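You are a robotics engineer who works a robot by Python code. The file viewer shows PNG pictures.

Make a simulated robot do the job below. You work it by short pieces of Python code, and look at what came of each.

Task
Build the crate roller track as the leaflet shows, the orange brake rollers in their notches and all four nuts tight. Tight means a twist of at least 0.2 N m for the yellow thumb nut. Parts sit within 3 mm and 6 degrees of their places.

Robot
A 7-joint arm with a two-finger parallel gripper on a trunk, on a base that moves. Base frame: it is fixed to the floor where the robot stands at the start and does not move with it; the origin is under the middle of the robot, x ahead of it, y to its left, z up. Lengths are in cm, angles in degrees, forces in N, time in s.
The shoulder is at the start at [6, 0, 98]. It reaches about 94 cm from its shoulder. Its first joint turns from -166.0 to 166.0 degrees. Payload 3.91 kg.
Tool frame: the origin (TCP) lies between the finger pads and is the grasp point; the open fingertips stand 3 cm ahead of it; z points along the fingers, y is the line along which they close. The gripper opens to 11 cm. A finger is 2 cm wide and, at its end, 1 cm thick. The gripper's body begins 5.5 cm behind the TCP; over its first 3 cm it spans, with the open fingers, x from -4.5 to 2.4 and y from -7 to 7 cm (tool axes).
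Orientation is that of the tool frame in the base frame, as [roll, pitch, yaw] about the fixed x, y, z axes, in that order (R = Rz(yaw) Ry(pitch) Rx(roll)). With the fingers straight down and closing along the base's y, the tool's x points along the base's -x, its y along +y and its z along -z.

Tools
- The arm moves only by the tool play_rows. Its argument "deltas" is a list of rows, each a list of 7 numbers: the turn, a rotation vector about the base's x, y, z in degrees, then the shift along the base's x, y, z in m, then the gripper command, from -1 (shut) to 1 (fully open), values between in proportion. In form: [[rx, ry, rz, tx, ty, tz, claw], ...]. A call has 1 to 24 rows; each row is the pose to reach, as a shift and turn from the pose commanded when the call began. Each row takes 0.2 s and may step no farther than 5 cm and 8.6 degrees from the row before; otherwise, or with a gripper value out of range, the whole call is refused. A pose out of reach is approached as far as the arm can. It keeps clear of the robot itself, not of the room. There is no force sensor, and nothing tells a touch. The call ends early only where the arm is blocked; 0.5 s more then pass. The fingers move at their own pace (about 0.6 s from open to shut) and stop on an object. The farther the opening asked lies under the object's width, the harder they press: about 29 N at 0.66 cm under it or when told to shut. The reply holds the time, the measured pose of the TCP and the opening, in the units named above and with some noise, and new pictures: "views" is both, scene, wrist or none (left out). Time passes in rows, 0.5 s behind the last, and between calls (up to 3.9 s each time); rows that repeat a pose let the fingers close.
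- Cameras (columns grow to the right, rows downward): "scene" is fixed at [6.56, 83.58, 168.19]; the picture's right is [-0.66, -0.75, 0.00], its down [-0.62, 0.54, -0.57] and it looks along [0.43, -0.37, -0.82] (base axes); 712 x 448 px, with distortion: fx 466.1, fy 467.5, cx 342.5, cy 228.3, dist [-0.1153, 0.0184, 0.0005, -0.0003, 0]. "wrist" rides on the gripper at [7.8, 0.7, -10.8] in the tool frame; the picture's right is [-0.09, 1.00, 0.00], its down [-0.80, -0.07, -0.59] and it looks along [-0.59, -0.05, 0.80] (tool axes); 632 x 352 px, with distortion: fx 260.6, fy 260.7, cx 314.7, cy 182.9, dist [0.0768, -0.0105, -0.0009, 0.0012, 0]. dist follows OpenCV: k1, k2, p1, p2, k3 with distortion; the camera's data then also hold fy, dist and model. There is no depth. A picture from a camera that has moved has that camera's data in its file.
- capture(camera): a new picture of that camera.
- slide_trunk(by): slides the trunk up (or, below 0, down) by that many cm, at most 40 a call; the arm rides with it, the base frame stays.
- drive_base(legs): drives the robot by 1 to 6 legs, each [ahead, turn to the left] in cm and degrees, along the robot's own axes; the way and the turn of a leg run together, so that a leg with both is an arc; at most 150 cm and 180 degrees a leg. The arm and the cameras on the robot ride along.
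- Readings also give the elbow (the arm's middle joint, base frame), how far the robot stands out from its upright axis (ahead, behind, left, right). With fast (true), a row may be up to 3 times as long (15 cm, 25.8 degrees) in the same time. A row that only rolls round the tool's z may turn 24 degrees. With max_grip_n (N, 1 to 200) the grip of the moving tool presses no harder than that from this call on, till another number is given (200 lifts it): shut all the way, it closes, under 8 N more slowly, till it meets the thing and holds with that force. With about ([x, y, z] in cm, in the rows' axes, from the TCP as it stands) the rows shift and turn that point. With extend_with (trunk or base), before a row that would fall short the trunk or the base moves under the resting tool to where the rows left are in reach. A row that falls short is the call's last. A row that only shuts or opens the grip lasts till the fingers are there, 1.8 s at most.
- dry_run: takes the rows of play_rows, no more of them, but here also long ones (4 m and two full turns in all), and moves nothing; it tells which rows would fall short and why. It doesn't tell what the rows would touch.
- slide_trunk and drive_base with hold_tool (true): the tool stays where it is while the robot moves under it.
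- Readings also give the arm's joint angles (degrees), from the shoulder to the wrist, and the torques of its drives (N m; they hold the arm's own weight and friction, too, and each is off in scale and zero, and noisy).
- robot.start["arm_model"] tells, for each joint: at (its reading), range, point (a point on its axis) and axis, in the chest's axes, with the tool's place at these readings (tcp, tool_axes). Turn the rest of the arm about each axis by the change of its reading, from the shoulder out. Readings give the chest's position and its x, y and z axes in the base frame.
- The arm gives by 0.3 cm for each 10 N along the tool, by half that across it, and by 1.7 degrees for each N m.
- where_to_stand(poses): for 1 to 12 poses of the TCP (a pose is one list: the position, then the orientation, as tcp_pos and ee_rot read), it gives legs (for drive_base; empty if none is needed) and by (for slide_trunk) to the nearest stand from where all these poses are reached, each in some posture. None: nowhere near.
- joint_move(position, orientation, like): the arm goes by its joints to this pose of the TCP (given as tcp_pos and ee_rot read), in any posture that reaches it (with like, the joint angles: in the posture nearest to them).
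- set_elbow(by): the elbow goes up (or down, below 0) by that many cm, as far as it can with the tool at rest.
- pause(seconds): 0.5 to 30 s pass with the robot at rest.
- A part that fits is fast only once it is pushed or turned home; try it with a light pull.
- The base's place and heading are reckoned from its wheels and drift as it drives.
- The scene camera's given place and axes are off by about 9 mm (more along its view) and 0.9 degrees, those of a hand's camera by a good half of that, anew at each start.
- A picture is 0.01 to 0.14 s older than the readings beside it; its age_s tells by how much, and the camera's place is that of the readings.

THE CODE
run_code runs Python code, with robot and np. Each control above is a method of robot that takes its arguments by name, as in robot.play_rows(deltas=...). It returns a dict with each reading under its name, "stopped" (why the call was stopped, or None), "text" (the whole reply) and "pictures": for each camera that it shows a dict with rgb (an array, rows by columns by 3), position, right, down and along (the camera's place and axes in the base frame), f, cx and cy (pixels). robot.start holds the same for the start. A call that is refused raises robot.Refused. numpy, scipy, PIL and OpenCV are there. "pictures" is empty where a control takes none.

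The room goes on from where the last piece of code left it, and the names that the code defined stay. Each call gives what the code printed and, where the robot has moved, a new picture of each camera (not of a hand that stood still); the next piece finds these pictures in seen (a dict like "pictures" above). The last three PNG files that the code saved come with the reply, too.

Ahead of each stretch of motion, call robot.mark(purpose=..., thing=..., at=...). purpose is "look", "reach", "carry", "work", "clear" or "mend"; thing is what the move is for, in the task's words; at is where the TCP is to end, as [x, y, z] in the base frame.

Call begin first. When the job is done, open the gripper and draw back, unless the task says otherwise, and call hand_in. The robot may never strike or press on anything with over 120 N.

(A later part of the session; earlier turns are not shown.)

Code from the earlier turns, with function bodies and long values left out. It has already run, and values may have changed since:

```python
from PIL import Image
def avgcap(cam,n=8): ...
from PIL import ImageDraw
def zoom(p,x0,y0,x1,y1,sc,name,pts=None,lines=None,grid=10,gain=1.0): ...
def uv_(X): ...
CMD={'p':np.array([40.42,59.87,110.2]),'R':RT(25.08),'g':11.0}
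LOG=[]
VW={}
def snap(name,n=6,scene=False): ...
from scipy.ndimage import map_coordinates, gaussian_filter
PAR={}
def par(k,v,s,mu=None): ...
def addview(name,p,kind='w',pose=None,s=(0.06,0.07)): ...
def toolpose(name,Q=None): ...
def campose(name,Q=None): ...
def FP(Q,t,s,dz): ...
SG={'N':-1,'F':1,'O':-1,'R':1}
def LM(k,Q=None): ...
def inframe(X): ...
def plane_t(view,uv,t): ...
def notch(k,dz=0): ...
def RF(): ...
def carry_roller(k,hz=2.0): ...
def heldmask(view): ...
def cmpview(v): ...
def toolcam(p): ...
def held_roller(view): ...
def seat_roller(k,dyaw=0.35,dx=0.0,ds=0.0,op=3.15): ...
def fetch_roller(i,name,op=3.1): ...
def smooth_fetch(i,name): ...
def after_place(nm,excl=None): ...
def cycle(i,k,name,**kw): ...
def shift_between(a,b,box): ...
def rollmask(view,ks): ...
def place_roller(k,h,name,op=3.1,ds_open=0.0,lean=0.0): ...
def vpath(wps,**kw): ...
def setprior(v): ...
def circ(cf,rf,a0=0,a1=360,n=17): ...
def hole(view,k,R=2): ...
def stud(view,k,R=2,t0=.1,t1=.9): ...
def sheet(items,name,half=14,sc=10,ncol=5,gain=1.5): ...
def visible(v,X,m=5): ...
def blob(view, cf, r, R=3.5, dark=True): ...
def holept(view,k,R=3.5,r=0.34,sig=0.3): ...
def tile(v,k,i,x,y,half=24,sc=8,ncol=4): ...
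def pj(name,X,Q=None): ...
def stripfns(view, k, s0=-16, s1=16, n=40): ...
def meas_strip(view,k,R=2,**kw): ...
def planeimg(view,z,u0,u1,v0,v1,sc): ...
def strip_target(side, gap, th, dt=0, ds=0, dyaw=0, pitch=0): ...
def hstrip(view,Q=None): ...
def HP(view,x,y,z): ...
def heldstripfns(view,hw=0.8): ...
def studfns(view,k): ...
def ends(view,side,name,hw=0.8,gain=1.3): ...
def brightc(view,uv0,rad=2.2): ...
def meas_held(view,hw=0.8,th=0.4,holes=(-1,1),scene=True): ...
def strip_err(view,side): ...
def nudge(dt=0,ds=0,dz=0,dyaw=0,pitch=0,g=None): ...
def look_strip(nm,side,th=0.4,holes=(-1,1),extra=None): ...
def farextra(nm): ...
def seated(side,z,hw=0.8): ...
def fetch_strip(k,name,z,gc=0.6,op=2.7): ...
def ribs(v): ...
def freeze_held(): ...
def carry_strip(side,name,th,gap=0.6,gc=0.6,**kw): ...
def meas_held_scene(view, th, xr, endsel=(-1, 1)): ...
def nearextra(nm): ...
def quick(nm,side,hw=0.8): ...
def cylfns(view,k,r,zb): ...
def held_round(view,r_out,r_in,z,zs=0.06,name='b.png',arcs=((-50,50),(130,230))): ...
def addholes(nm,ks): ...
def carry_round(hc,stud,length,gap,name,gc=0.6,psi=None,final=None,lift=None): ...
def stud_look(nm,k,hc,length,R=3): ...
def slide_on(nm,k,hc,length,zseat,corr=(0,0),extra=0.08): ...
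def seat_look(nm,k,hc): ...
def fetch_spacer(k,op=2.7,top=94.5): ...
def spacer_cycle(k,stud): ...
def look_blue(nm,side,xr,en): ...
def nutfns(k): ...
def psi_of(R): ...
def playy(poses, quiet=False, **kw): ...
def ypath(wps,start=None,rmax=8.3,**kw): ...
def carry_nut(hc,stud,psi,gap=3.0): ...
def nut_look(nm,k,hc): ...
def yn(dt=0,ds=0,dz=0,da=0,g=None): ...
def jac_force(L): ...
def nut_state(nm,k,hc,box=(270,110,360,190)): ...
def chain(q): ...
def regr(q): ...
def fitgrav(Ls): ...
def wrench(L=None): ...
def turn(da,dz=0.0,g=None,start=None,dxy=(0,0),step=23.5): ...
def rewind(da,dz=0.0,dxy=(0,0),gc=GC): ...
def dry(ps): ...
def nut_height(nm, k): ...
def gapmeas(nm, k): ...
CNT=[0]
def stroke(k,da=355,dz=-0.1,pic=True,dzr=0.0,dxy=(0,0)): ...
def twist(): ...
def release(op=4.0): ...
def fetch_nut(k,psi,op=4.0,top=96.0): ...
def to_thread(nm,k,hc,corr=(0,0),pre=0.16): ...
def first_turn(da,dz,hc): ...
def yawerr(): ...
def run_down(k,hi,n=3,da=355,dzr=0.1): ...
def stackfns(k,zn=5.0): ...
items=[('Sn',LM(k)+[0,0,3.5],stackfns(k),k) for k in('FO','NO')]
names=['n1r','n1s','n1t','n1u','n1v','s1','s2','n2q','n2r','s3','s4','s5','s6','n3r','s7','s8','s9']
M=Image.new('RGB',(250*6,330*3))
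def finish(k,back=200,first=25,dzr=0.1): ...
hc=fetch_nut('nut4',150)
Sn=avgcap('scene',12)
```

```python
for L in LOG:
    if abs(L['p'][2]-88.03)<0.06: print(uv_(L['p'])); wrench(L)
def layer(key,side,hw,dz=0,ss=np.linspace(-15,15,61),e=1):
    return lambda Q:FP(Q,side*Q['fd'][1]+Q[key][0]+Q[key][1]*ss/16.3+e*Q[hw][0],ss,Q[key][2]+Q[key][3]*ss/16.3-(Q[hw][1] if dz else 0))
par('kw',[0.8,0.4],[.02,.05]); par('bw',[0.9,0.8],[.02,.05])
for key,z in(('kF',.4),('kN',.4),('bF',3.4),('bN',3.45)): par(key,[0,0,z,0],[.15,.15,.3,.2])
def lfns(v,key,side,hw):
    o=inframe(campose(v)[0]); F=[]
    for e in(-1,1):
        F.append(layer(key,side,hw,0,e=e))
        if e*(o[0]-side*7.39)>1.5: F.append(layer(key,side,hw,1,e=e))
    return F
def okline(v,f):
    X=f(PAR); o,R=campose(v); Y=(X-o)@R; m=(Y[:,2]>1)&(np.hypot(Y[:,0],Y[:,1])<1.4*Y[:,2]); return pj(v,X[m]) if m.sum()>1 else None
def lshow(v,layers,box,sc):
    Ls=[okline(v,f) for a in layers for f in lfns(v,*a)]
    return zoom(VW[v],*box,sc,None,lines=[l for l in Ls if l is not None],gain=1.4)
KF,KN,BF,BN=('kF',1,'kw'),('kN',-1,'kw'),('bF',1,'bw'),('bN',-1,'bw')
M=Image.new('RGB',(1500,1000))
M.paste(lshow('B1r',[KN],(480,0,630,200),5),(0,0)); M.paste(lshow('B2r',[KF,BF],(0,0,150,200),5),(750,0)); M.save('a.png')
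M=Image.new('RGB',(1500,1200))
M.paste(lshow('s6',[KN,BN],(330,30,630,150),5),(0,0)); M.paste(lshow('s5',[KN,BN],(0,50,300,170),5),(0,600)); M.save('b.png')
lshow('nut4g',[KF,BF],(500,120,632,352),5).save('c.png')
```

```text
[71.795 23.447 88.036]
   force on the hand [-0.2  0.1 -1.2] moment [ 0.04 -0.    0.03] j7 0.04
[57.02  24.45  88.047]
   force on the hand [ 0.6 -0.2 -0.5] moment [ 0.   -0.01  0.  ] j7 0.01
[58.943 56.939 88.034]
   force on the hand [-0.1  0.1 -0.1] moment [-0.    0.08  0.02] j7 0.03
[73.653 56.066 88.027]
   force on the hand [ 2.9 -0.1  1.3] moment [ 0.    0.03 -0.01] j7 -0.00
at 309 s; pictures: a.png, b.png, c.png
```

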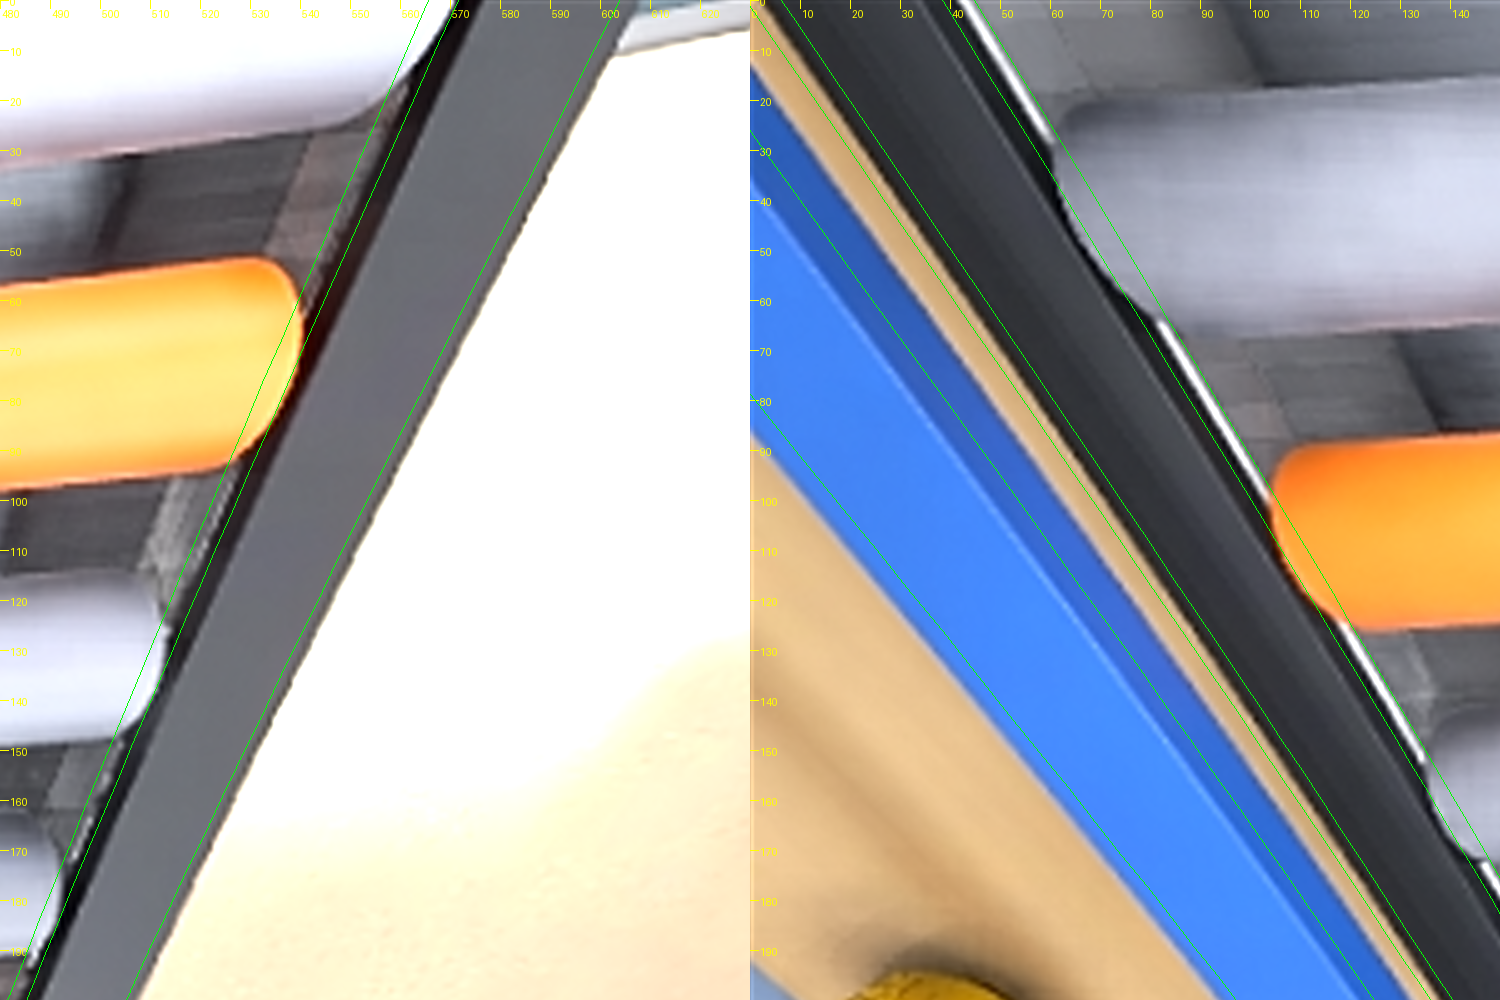

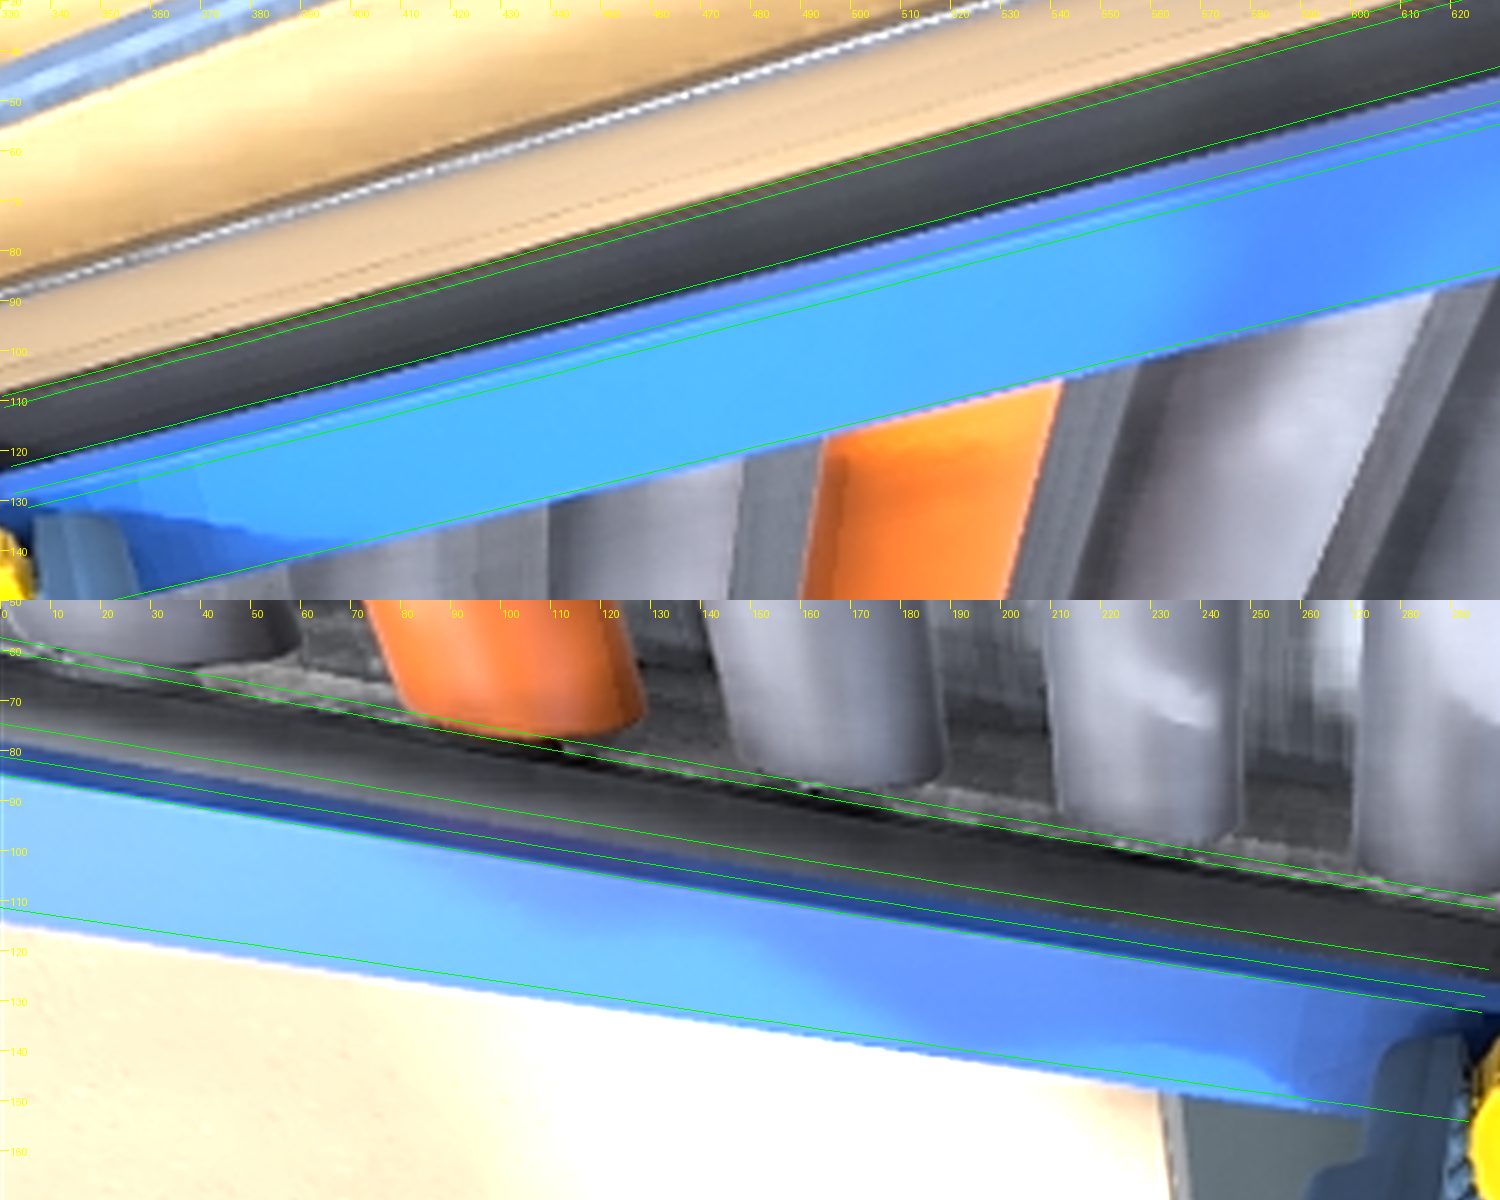

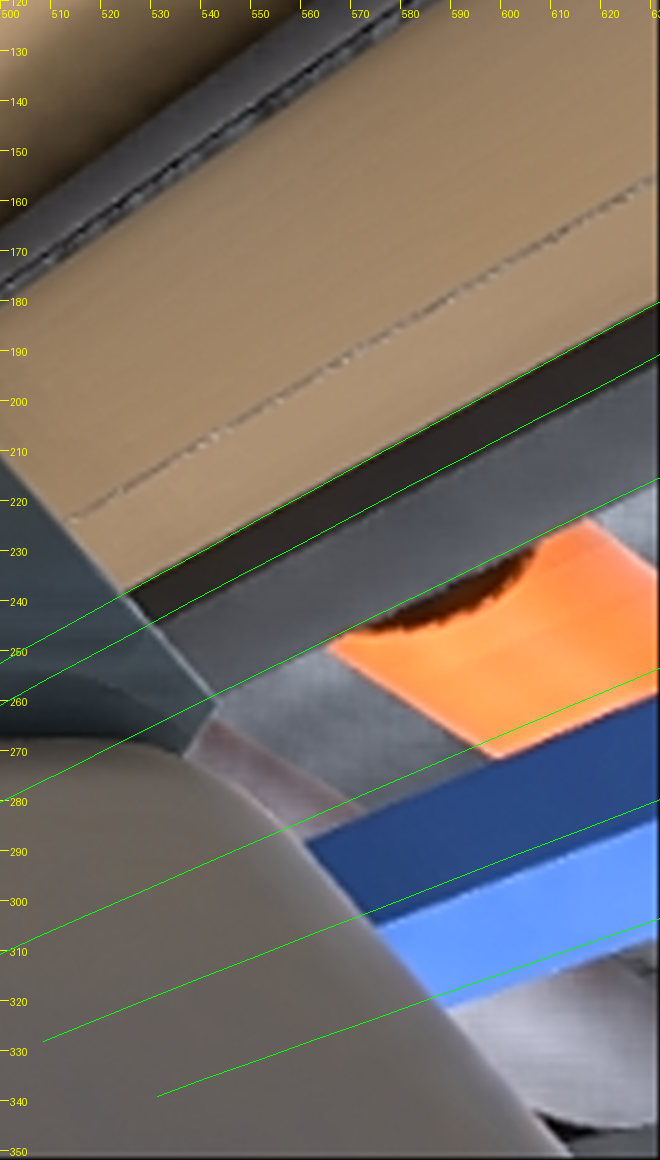

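```python
r=carry_nut(hc,'FR',245)
print(r['stopped'], r['opening'] if 'opening' in r else r.keys())
nut_look('n4p','FR',hc)
print(LOG[-1]['r']['text'][:900])
```

```text
17
t 313.1 psi 245.0 zcmd 94.95 err [ 0.11 -0.03  0.01] rot [-0.14  0.01  0.1 ] open 2.61 stop None
   q [7.0, 43.5, 60.6, 89.5, -39.5, 70.7, -159.5] tq [-0.11, -18.77, 6.06, -6.64, -0.07, -0.08, -0.02]
None 2.61
n4p cam in cmd tool [  8.187   0.98  -10.825] [-0.06  -0.046 -0.116]
bottom - stud top (frame axes) [0.142 0.015 3.012] stud px [314.279 128.545]
time_s: 313.1
tcp_pos: [44.23, 81.82, 94.96]
ee_rot: [179.9, 0.1, 65.1]
opening: 2.61
joint angles: [7.0, 43.5, 60.6, 89.5, -39.5, 70.7, -159.5]
joint torques: [-0.11, -18.77, 6.06, -6.64, -0.07, -0.08, -0.02]
elbow: [39.11, 48.17, 124.26]
joints allow a turn about the tool's z of: [360.0, -30.0]
trunk travel left (down, up): [-42.5, 18.5]
robot x, y, heading: [8.61, 33.72, 25.3]
stands out: [61.6, 25.2, 35.0, 25.8]
chest position: [8.61, 33.98, 98.04]
chest axes: [[0.9055, 0.4243, -0.0002], [-0.4243, 0.9055, -0.0002], [0.0001, 0.0003, 1.0]]
at 313 s; pictures: scene, wrist, a.png
```

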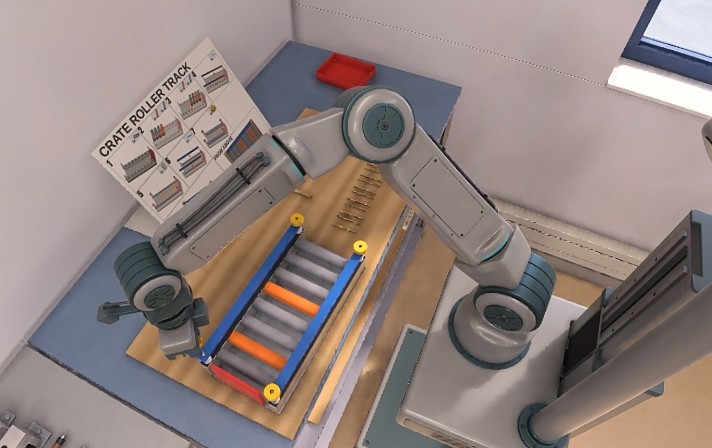

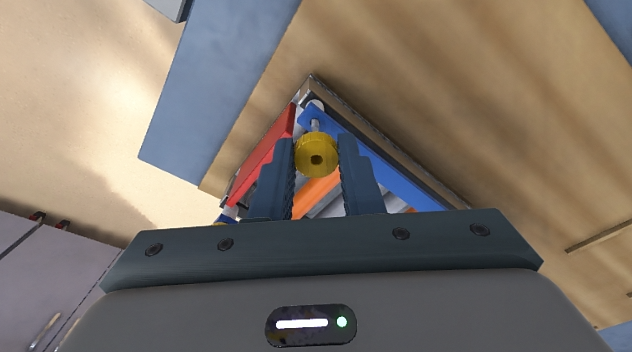

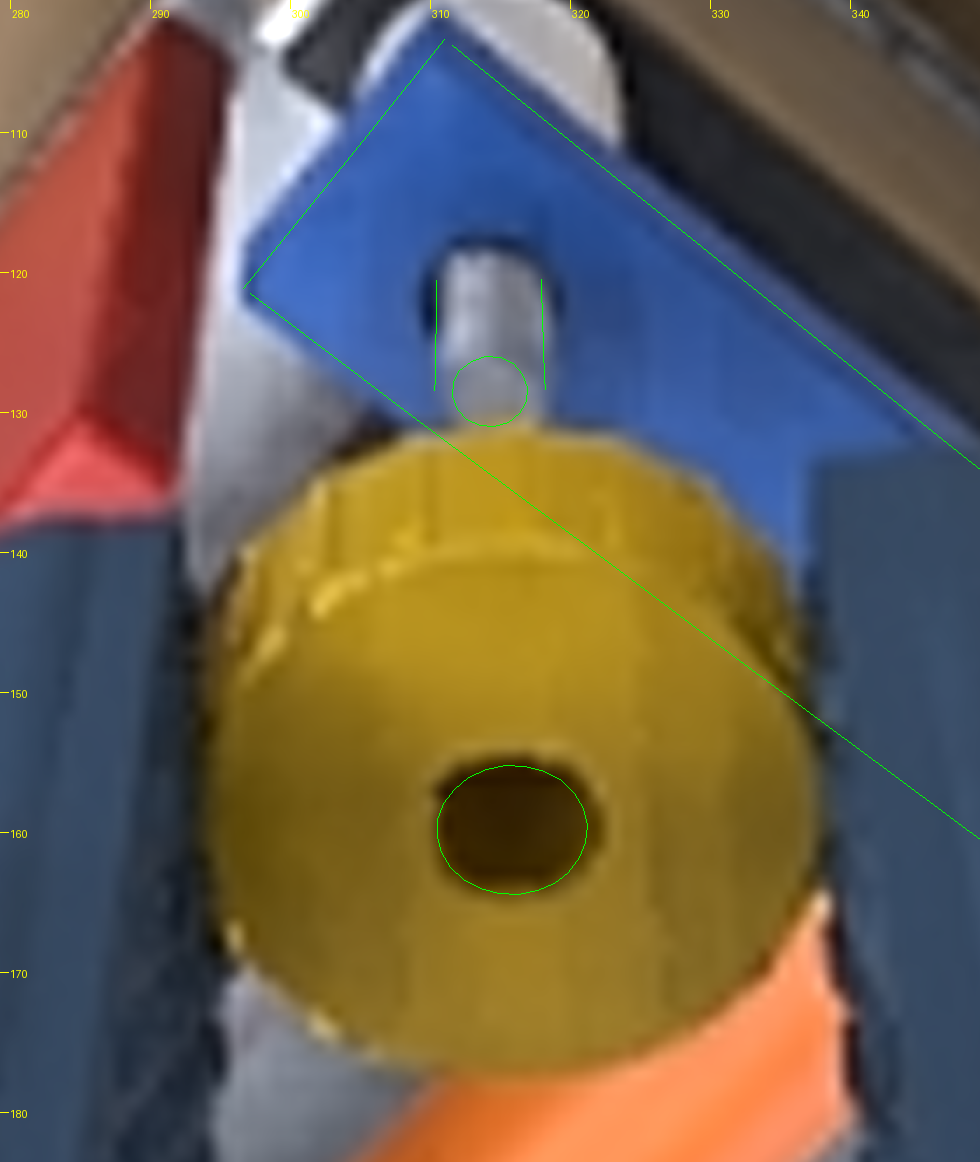

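```python
x=to_thread('n4p','FR',hc,corr=(0,0))
ps,AXIS=first_turn(-335,-0.07,hc)
print(dry(ps))
```

```text
t 314.7 psi 245.0 zcmd 90.87 err [ 0.05 -0.15  0.1 ] rot [-0.08 -0.07  0.1 ] open 2.61 stop None
   q [6.3, 45.7, 58.4, 92.6, -41.9, 66.0, -157.6] tq [-0.28, -17.39, 5.9, -4.37, 0.26, 0.1, -0.04]
   force on the hand [2.1 0.3 3. ] moment [-0.    0.05  0.01] j7 0.02
every row is in reach
None
at 315 s; pictures: scene, wrist
```

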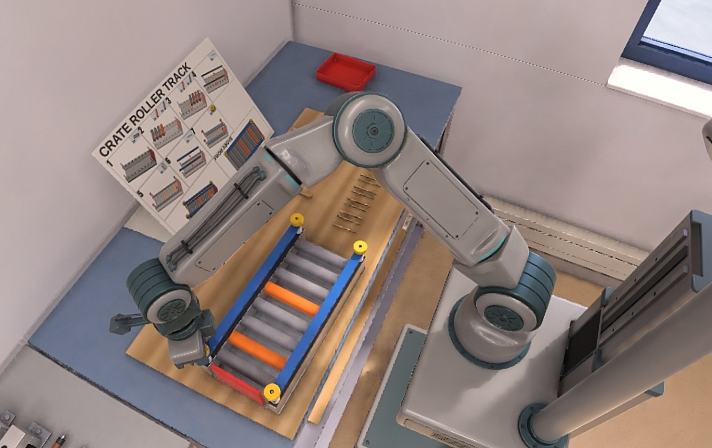

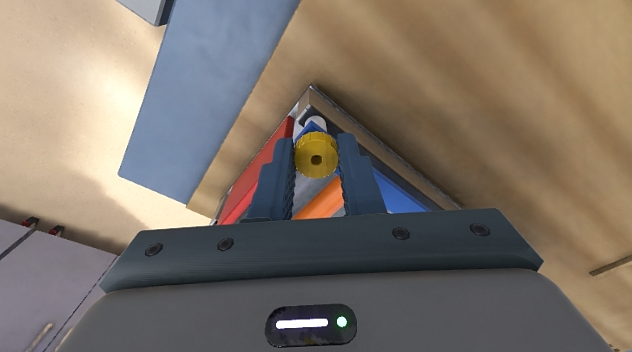

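```python
ps,AXIS=first_turn(-345,-0.07,hc)
print(dry(ps))
r=playy(ps); wrench()
p=snap('n4t',5); addview('n4t',p); setprior('n4t')
zoom(VW['n4t'],280,105,352,190,12,'a.png',gain=1.4)
print(r['text'][:500])
```

```text
every row is in reach
None
t 318.3 psi -100.0 zcmd 90.80 err [ 0.12 -0.06  0.11] rot [-0.25 -0.19  0.1 ] open 2.61 stop None
   q [-44.9, 33.2, -19.0, 92.7, 12.1, 56.1, 147.1] tq [-1.47, -19.23, -0.57, -7.99, 0.32, -0.06, 0.0]
   force on the hand [ 1.  -2.4 -0.5] moment [0.16 0.06 0.05] j7 0.06
n4t cam in cmd tool [  8.007   0.937 -10.816] [-0.262 -0.026  0.032]
time_s: 318.3
tcp_pos: [44.11, 81.74, 90.91]
ee_rot: [179.7, 0.1, 80.1]
opening: 2.61
joint angles: [-44.9, 33.2, -19.0, 92.7, 12.1, 56.1, 147.1]
joint torques: [-1.47, -19.23, -0.57, -7.99, 0.32, -0.06, 0.0]
elbow: [23.34, 58.64, 127.64]
joints allow a turn about the tool's z of: [60.0, -360.0]
trunk travel left (down, up): [-42.5, 18.5]
robot x, y, heading: [8.61, 33.71, 25.3]
stands out: [59.8, 25.2, 36.8, 25.8]
chest position: [8.48, 33.81, 97.98]
chest axes: [[0.9055, 0.4243, -0.0002], [-0.
at 318 s; pictures: scene, wrist, a.png
```

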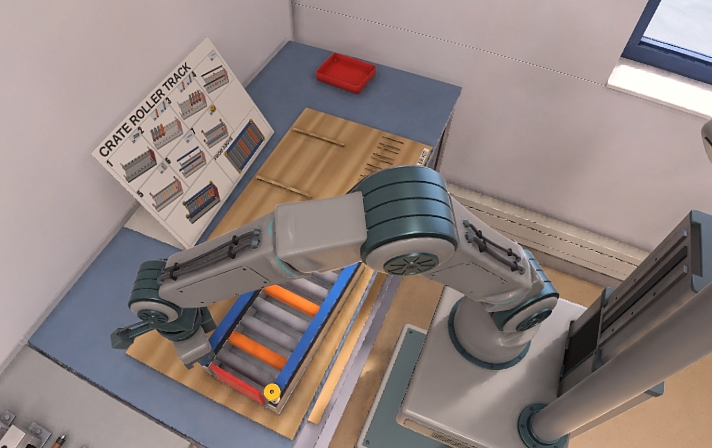

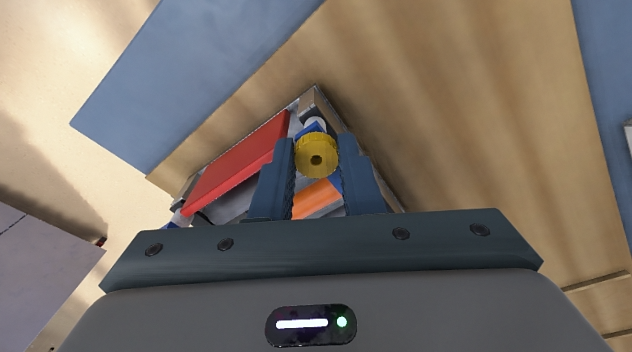

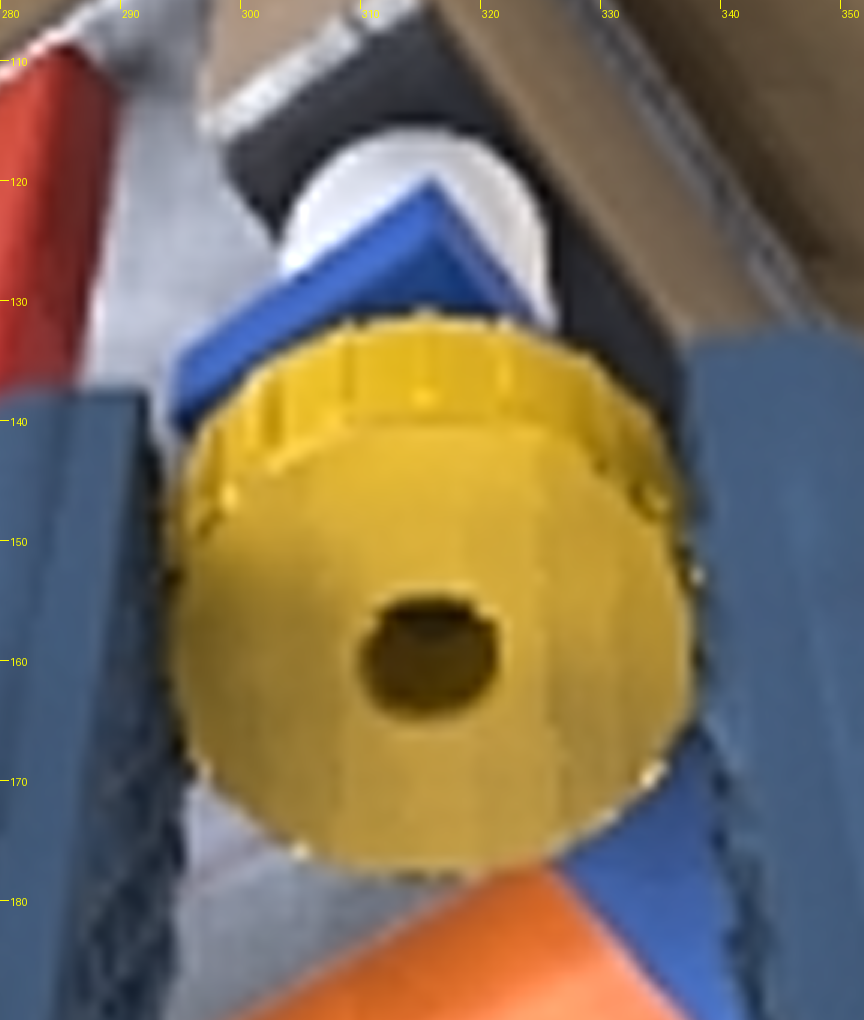

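```python
NM=[]; run_down('FR',245,n=2,da=350)
```

```text
t 323.4 psi 245.0 zcmd 90.90 err [ 0.08 -0.08 -0.08] rot [-0.09 -0.21 -0.  ] open 2.47 stop None
   q [6.5, 45.7, 58.7, 93.0, -42.3, 65.9, -157.1] tq [-0.35, -19.02, 6.34, -5.76, -0.03, -0.2, -0.04]
t 327.1 psi -105.0 zcmd 90.81 err [ 0.07 -0.15 -0.09] rot [-0.14 -0.01 -0.4 ] open 2.45 stop None
   q [-46.1, 33.5, -20.8, 92.9, 13.5, 56.3, 151.3] tq [-1.39, -20.84, -0.45, -9.15, 0.56, 0.13, 0.01]
   force on the hand [ 1.6 -3.1 -4.1] moment [ 0.11 -0.02  0.06] j7 0.07
s11 cam in cmd tool [  8.012   1.018 -10.713] [ 0.071 -0.014  0.412]
t 331.9 psi 245.0 zcmd 90.81 err [ 0.1  -0.11 -0.06] rot [-0.14  0.01  0.3 ] open 2.52 stop None
   q [6.6, 46.0, 58.9, 92.9, -42.4, 66.0, -157.5] tq [-0.55, -18.66, 6.51, -4.85, 0.36, 0.37, -0.05]
t 335.4 psi -105.0 zcmd 90.71 err [ 0.11 -0.01  0.09] rot [ 0.09 -0.2  -0.2 ] open 2.46 stop None
   q [-46.3, 33.6, -21.1, 92.9, 14.0, 55.8, 150.9] tq [-0.93, -19.37, -1.67, -6.48, 0.0, 0.5, 0.0]
   force on the hand [ 3.   0.4 -0.7] moment [0.09 0.08 0.05] j7 0.05
s12 cam in cmd tool [  7.921   1.063 -10.901] [-0.001  0.206  0.36 ]
at 335 s; pictures: scene, wrist, a.png
```

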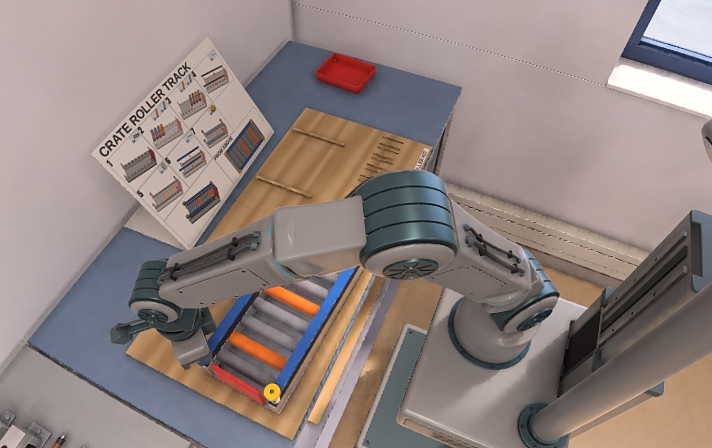

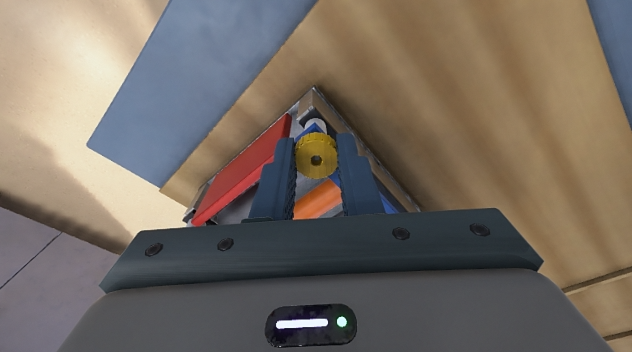

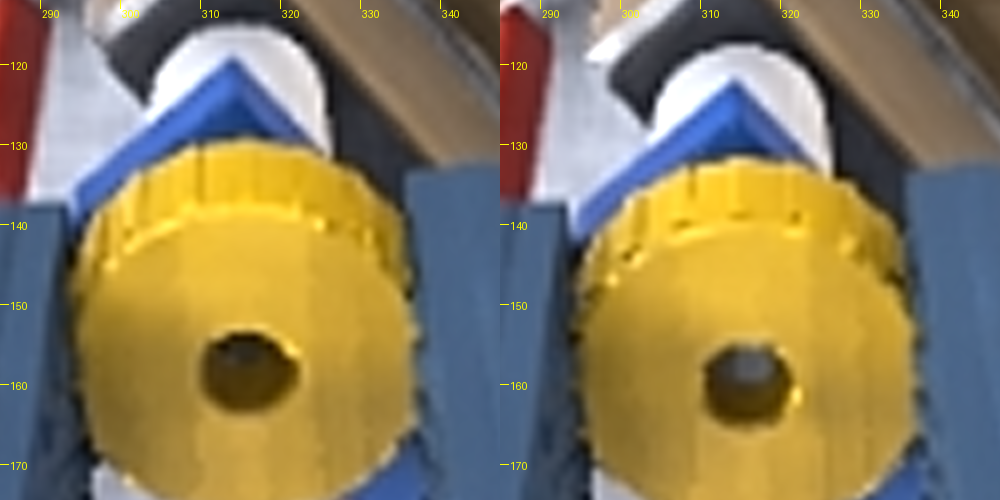

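```python
print([k for k in VW if k[0] in 'sf'])
names=[k for k in ['s8','s9','s10','fNR','fNO','s11','s12'] if k in VW]
M=Image.new('RGB',(400*4,800))
for i,v in enumerate(names): M.paste(zoom(VW[v],290,132,340,182,8,None,gain=1.6),(400*(i%4),400*(i//4)))
M.save('b.png'); print(names)
nut_state('s12','FR',np.array([0,0,1.85]))
```

```text
['sp1g', 'sp1p', 'sp1q', 'sp3g', 'sp3p', 'sp3q', 'sp2g', 'sp2p', 'sp2q', 'sp4g', 'sp4p', 'sp4q', 's1', 's2', 's3', 's4', 's5', 's6', 's7', 's8', 's9', 'fNR', 's11', 's12']
['s8', 's9', 'fNR', 's11', 's12']
at 335 s; pictures: b.png, a.png
```

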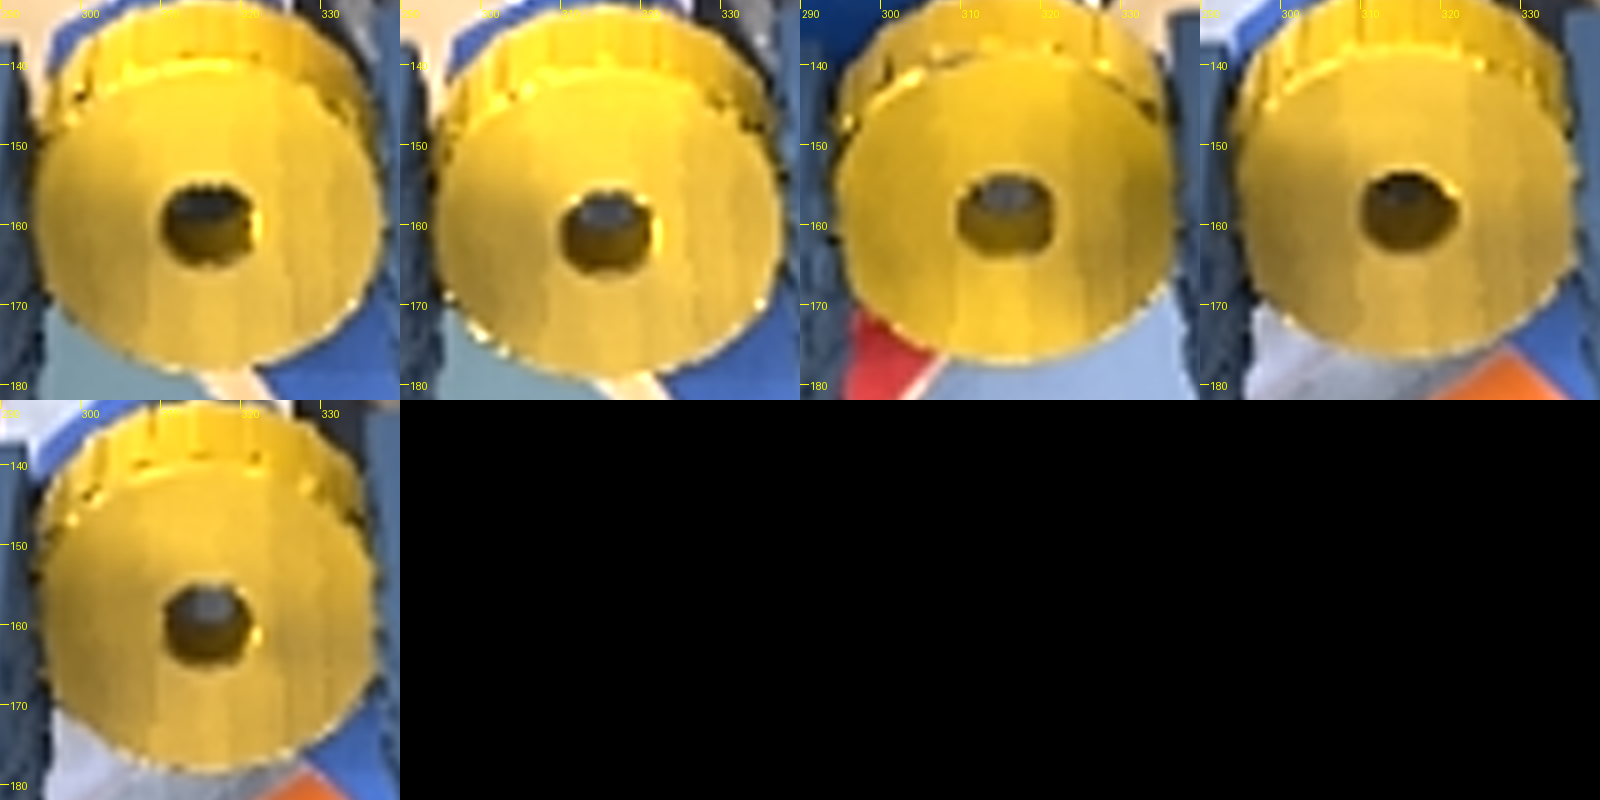

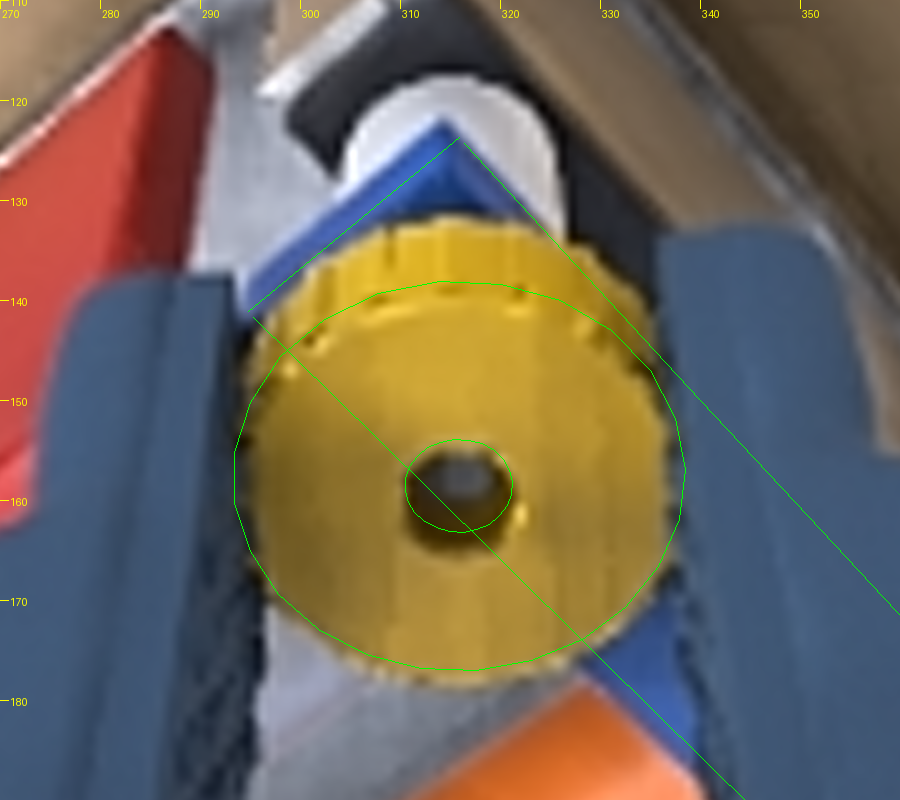

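```python
finish('FR',back=200,first=25,dzr=0.1)
```

```text
t 338.8 psi 95.0 zcmd 90.81 err [ 0.15 -0.01 -0.1 ] rot [-0.13 -0.06  0.1 ] open 2.6 stop None
   q [-14.4, 34.1, 24.1, 92.7, -16.1, 56.7, -26.3] tq [-0.67, -19.09, 2.21, -7.13, -0.09, 0.23, 0.0]
t 339.6 psi 70.0 zcmd 90.80 err [ 0.16 -0.02 -0.1 ] rot [-0.07  0.07  0.  ] open 2.6 stop None
   q [-18.5, 33.2, 18.2, 92.7, -12.0, 56.0, -4.3] tq [-1.15, -19.81, 2.12, -6.4, 0.17, 0.46, 0.0]
   TWIST 0.06  yaw give 0.00  left 175
t 340.5 psi 52.0 zcmd 90.80 err [ 0.16 -0.03 -0.11] rot [-0.09 -0.05 -0.1 ] open 2.6 stop None
   q [-20.1, 32.9, 15.8, 92.8, -10.4, 55.7, 12.6] tq [-1.18, -19.72, 1.96, -6.18, 0.32, 0.39, -0.02]
   TWIST 0.04  yaw give -0.10  left 157
t 341.2 psi 34.0 zcmd 90.79 err [ 0.16 -0.04 -0.1 ] rot [-0. -0.  0.] open 2.6 stop None
   q [-23.0, 32.5, 11.6, 92.9, -7.7, 55.3, 28.3] tq [-0.75, -19.53, 1.09, -6.01, 0.11, 0.47, -0.01]
   TWIST 0.04  yaw give 0.00  left 139
t 342.0 psi 16.0 zcmd 90.79 err [ 0.15 -0.04 -0.1 ] rot [-0.13 -0.18 -0.2 ] open 2.6 stop None
   q [-26.2, 32.2, 7.2, 92.9, -5.0, 55.0, 44.5] tq [-1.74, -19.64, 2.06, -6.16, 0.51, 0.39, 0.0]
   TWIST 0.06  yaw give -0.20  left 121
t 342.9 psi -2.0 zcmd 90.78 err [ 0.14 -0.04 -0.1 ] rot [-0.22 -0.22 -0.  ] open 2.6 stop None
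   q [-29.2, 32.0, 3.0, 93.0, -2.3, 54.8, 60.3] tq [-2.14, -20.89, 1.88, -6.84, 0.46, 0.55, -0.02]
   TWIST 0.04  yaw give -0.00  left 103
t 343.6 psi -20.0 zcmd 90.78 err [ 0.13 -0.05 -0.11] rot [-0.14 -0.43  0.  ] open 2.6 stop None
   q [-32.3, 32.0, -1.2, 93.1, 0.4, 54.7, 76.2] tq [-1.22, -19.63, 0.89, -6.48, 0.43, 0.72, 0.0]
   TWIST 0.06  yaw give 0.00  left 85
fFR cam in cmd tool [  7.5     0.948 -10.663] [-0.157 -0.346  0.016]
at 344 s; pictures: scene, wrist, a.png
```

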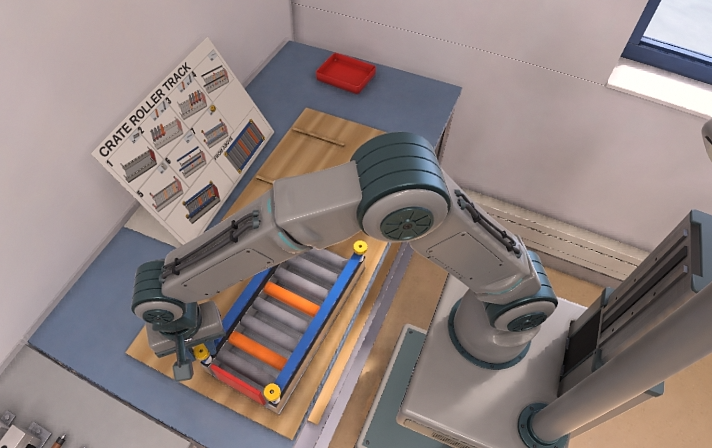

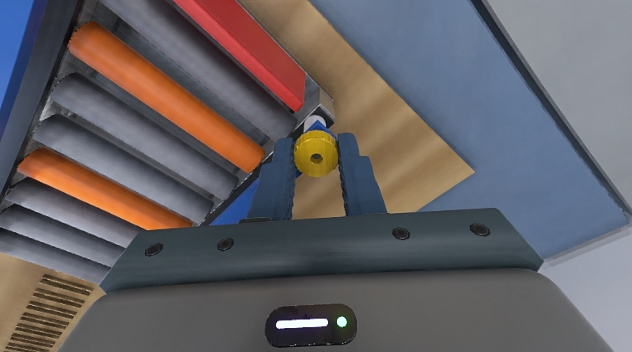

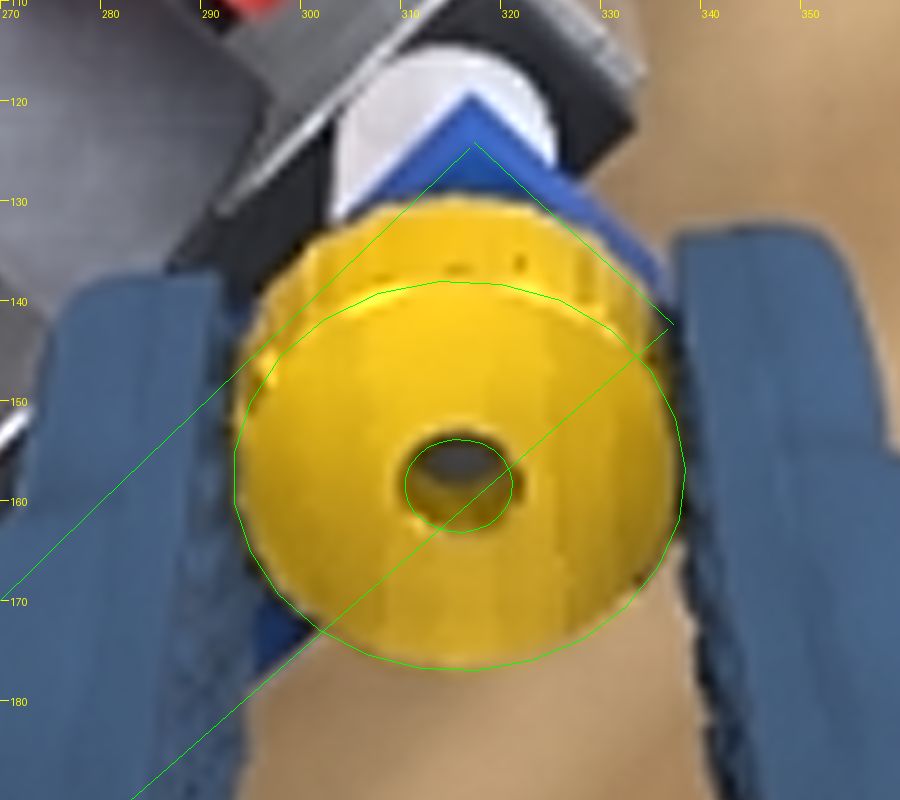

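```python
def go_on(left,step=21.5):
    while left>0:
        s=min(step,left)
        playy([(CMD['p']+[0,0,-0.1*s/360],CMD['psi']-s,CMD['g'])]); left-=s; tw=twist(); print('   TWIST %.2f  yaw give %.2f  left %d'%(tw,yawerr(),left))
        if tw>=0.33 or LOG[-1]['r']['stopped']: break
    return left
left=go_on(86)
p=snap('fFR2',5); addview('fFR2',p); setprior('fFR2'); nut_state('fFR2','FR',np.array([0,0,1.85]))
```

```text
t 344.2 psi -41.5 zcmd 90.77 err [ 0.13 -0.05 -0.1 ] rot [-0.01 -0.22  0.  ] open 2.6 stop None
   q [-35.8, 32.2, -6.2, 92.9, 3.7, 54.9, 95.0] tq [-1.16, -19.62, 0.76, -7.53, 0.4, -0.02, 0.0]
   TWIST 0.06  yaw give 0.00  left 64
t 344.9 psi -63.0 zcmd 90.77 err [ 0.13 -0.06 -0.11] rot [ 0.  -0.1 -0.2] open 2.6 stop None
   q [-39.3, 32.5, -11.2, 92.9, 7.2, 55.2, 114.0] tq [-1.32, -19.74, 0.64, -7.49, 0.45, -0.16, -0.05]
   TWIST 0.00  yaw give -0.20  left 43
t 345.5 psi -84.5 zcmd 90.76 err [ 0.12 -0.05 -0.1 ] rot [ 0.09 -0.03  0.1 ] open 2.6 stop None
   q [-42.9, 32.9, -16.2, 92.9, 10.5, 55.5, 132.9] tq [-0.99, -19.36, -1.01, -7.74, 0.27, -0.2, -0.02]
   TWIST 0.04  yaw give 0.10  left 21
t 346.1 psi -106.0 zcmd 90.75 err [ 0.06 -0.03  0.06] rot [-0.21 -0.09 -0.3 ] open 2.6 stop None
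   q [-46.6, 33.6, -21.4, 92.9, 13.8, 56.0, 152.1] tq [-1.79, -19.29, -0.85, -7.68, 0.36, -0.26, -0.04]
   TWIST 0.01  yaw give -0.30  left 0
fFR2 cam in cmd tool [  7.941   0.861 -10.916] [-0.156 -0.1    0.279]
at 346 s; pictures: scene, wrist, a.png
```

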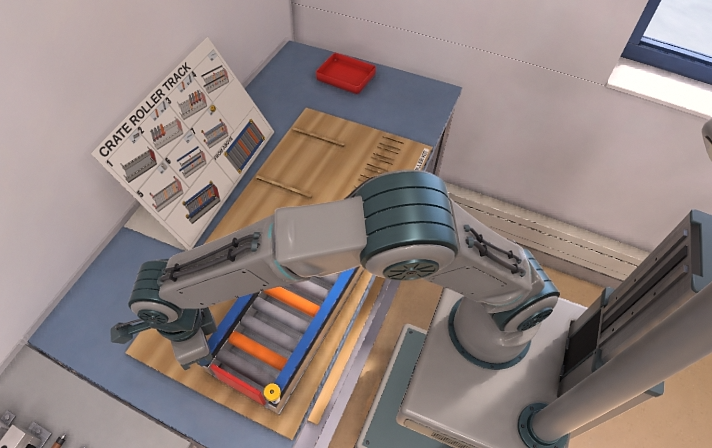

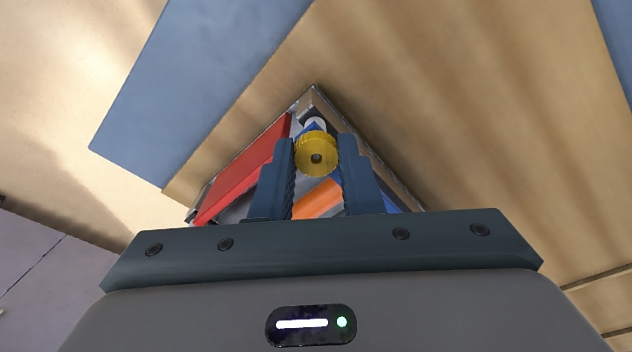

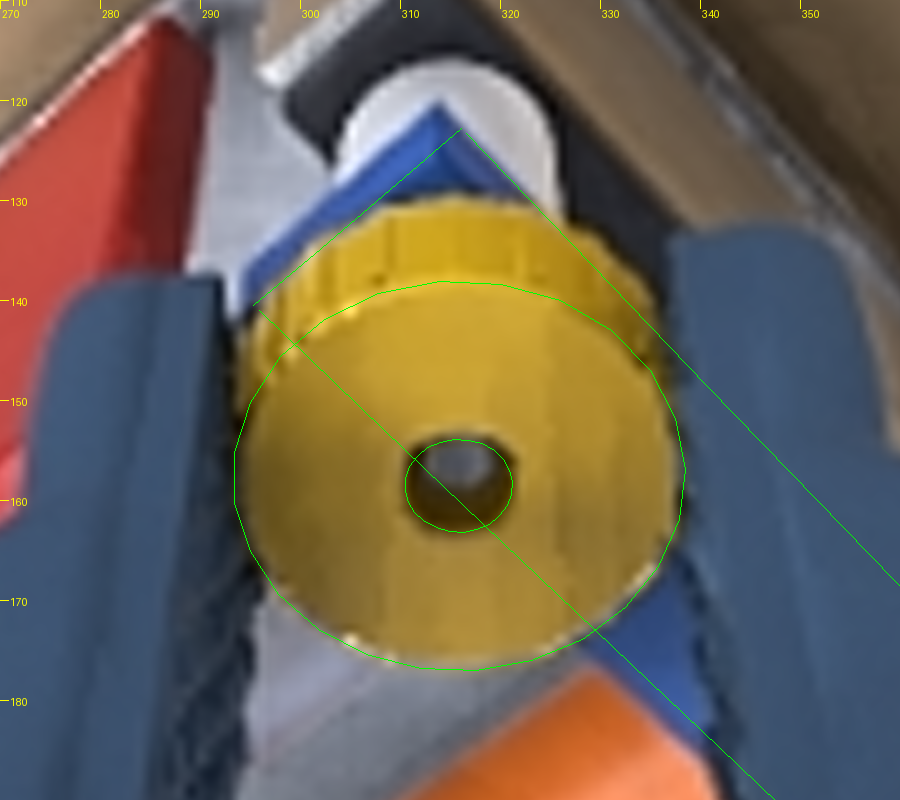

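```python
rewind(306,dz=0.0,gc=1.7,dxy=(AXIS-CMD['p'])[:2])
left=go_on(306,step=22)
p=snap('fFR3',5); addview('fFR3',p); setprior('fFR3'); nut_state('fFR3','FR',np.array([0,0,1.85]))
```

```text
t 350.3 psi 200.0 zcmd 90.75 err [ 0.03 -0.01  0.02] rot [-0.21 -0.08  0.2 ] open 2.5 stop None
   q [1.4, 41.2, 49.0, 92.9, -34.6, 62.0, -117.7] tq [-0.13, -18.96, 5.34, -6.77, 0.02, -0.12, -0.06]
t 351.1 psi 178.0 zcmd 90.75 err [ 0.08 -0.04 -0.14] rot [ 0.09 -0.04 -0.3 ] open 2.42 stop None
   q [-1.4, 39.2, 44.0, 92.9, -30.3, 60.3, -98.3] tq [-0.52, -18.95, 4.15, -6.88, -0.24, -0.04, -0.04]
   TWIST 0.01  yaw give -0.30  left 284
t 351.9 psi 156.0 zcmd 90.74 err [ 0.09 -0.02 -0.14] rot [ 0.07 -0.07 -0.1 ] open 2.42 stop None
   q [-4.6, 37.5, 38.8, 92.9, -26.4, 59.0, -79.3] tq [-0.65, -18.98, 3.81, -6.98, 0.02, -0.19, -0.02]
   TWIST 0.04  yaw give -0.10  left 262
t 352.5 psi 134.0 zcmd 90.74 err [ 0.1  -0.01 -0.14] rot [ 0.03 -0.09 -0.1 ] open 2.42 stop None
   q [-7.9, 36.0, 33.6, 93.0, -22.6, 57.8, -60.2] tq [-0.77, -18.84, 3.45, -5.67, 0.33, 0.58, -0.02]
   TWIST 0.04  yaw give -0.10  left 240
t 353.1 psi 112.0 zcmd 90.73 err [ 0.11 -0.01 -0.14] rot [ 0.1 -0.1 -0. ] open 2.42 stop None
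   q [-11.4, 34.8, 28.4, 92.9, -18.9, 56.9, -41.0] tq [-1.02, -19.36, 3.1, -6.24, 0.33, 0.49, 0.01]
   TWIST 0.07  yaw give -0.00  left 218
t 353.7 psi 90.0 zcmd 90.72 err [ 0.12 -0.01 -0.13] rot [-0.04 -0.09  0.  ] open 2.42 stop None
   q [-14.9, 33.8, 23.2, 93.0, -15.3, 56.1, -21.8] tq [-1.19, -18.69, 2.52, -5.4, 0.39, 1.16, 0.0]
   TWIST 0.06  yaw give 0.00  left 196
t 354.3 psi 68.0 zcmd 90.72 err [ 0.13 -0.03 -0.14] rot [-0.   -0.14 -0.2 ] open 2.42 stop None
   q [-18.6, 33.1, 17.9, 92.9, -11.8, 55.6, -2.2] tq [-1.18, -19.8, 2.12, -6.29, 0.27, 0.39, -0.05]
   TWIST 0.00  yaw give -0.20  left 174
t 354.8 psi 46.0 zcmd 90.71 err [ 0.1   0.02 -0.09] rot [ 0.17 -0.15  0.  ] open 2.42 stop None
   q [-22.2, 32.6, 12.8, 92.9, -8.4, 55.2, 16.9] tq [-1.01, -19.48, 1.65, -6.32, 0.19, 0.55, 0.01]
   TWIST 0.07  yaw give 0.00  left 152
t 355.5 psi 24.0 zcmd 90.70 err [ 0.09  0.   -0.08] rot [-0.  -0.2 -0.2] open 2.42 stop None
   q [-25.9, 32.2, 7.6, 93.0, -5.0, 55.0, 36.5] tq [-1.8, -19.45, 1.72, -6.39, 0.44, 0.53, -0.01]
   TWIST 0.04  yaw give -0.20  left 130
t 356.1 psi 2.0 zcmd 90.70 err [ 0.09 -0.01 -0.09] rot [ 0.05 -0.13 -0.1 ] open 2.42 stop None
   q [-29.6, 32.1, 2.4, 93.0, -1.7, 54.8, 55.8] tq [-1.62, -19.87, 1.19, -6.32, 0.45, 0.4, 0.06]
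   TWIST 0.11  yaw give -0.10  left 108
t 356.7 psi -20.0 zcmd 90.69 err [ 0.07 -0.01 -0.08] rot [-0.07 -0.35  0.  ] open 2.42 stop None
   q [-32.0, 32.0, -0.8, 93.0, 0.1, 54.8, 76.2] tq [-1.37, -19.83, 0.63, -6.34, 0.48, 0.37, 0.2]
   TWIST 0.26  yaw give 0.00  left 86
t 357.2 psi -42.0 zcmd 90.69 err [ 0.04  0.01 -0.08] rot [-0.01 -0.22  1.  ] open 2.42 stop None
   q [-35.5, 32.1, -5.7, 93.1, 3.4, 54.8, 94.8] tq [-0.79, -19.23, 0.02, -6.81, 0.59, 0.52, 0.47]
   TWIST 0.53  yaw give 1.00  left 64
fFR3 cam in cmd tool [  7.686   0.879 -10.684] [-0.305 -0.14  -1.046]
at 357 s; pictures: scene, wrist, a.png
```

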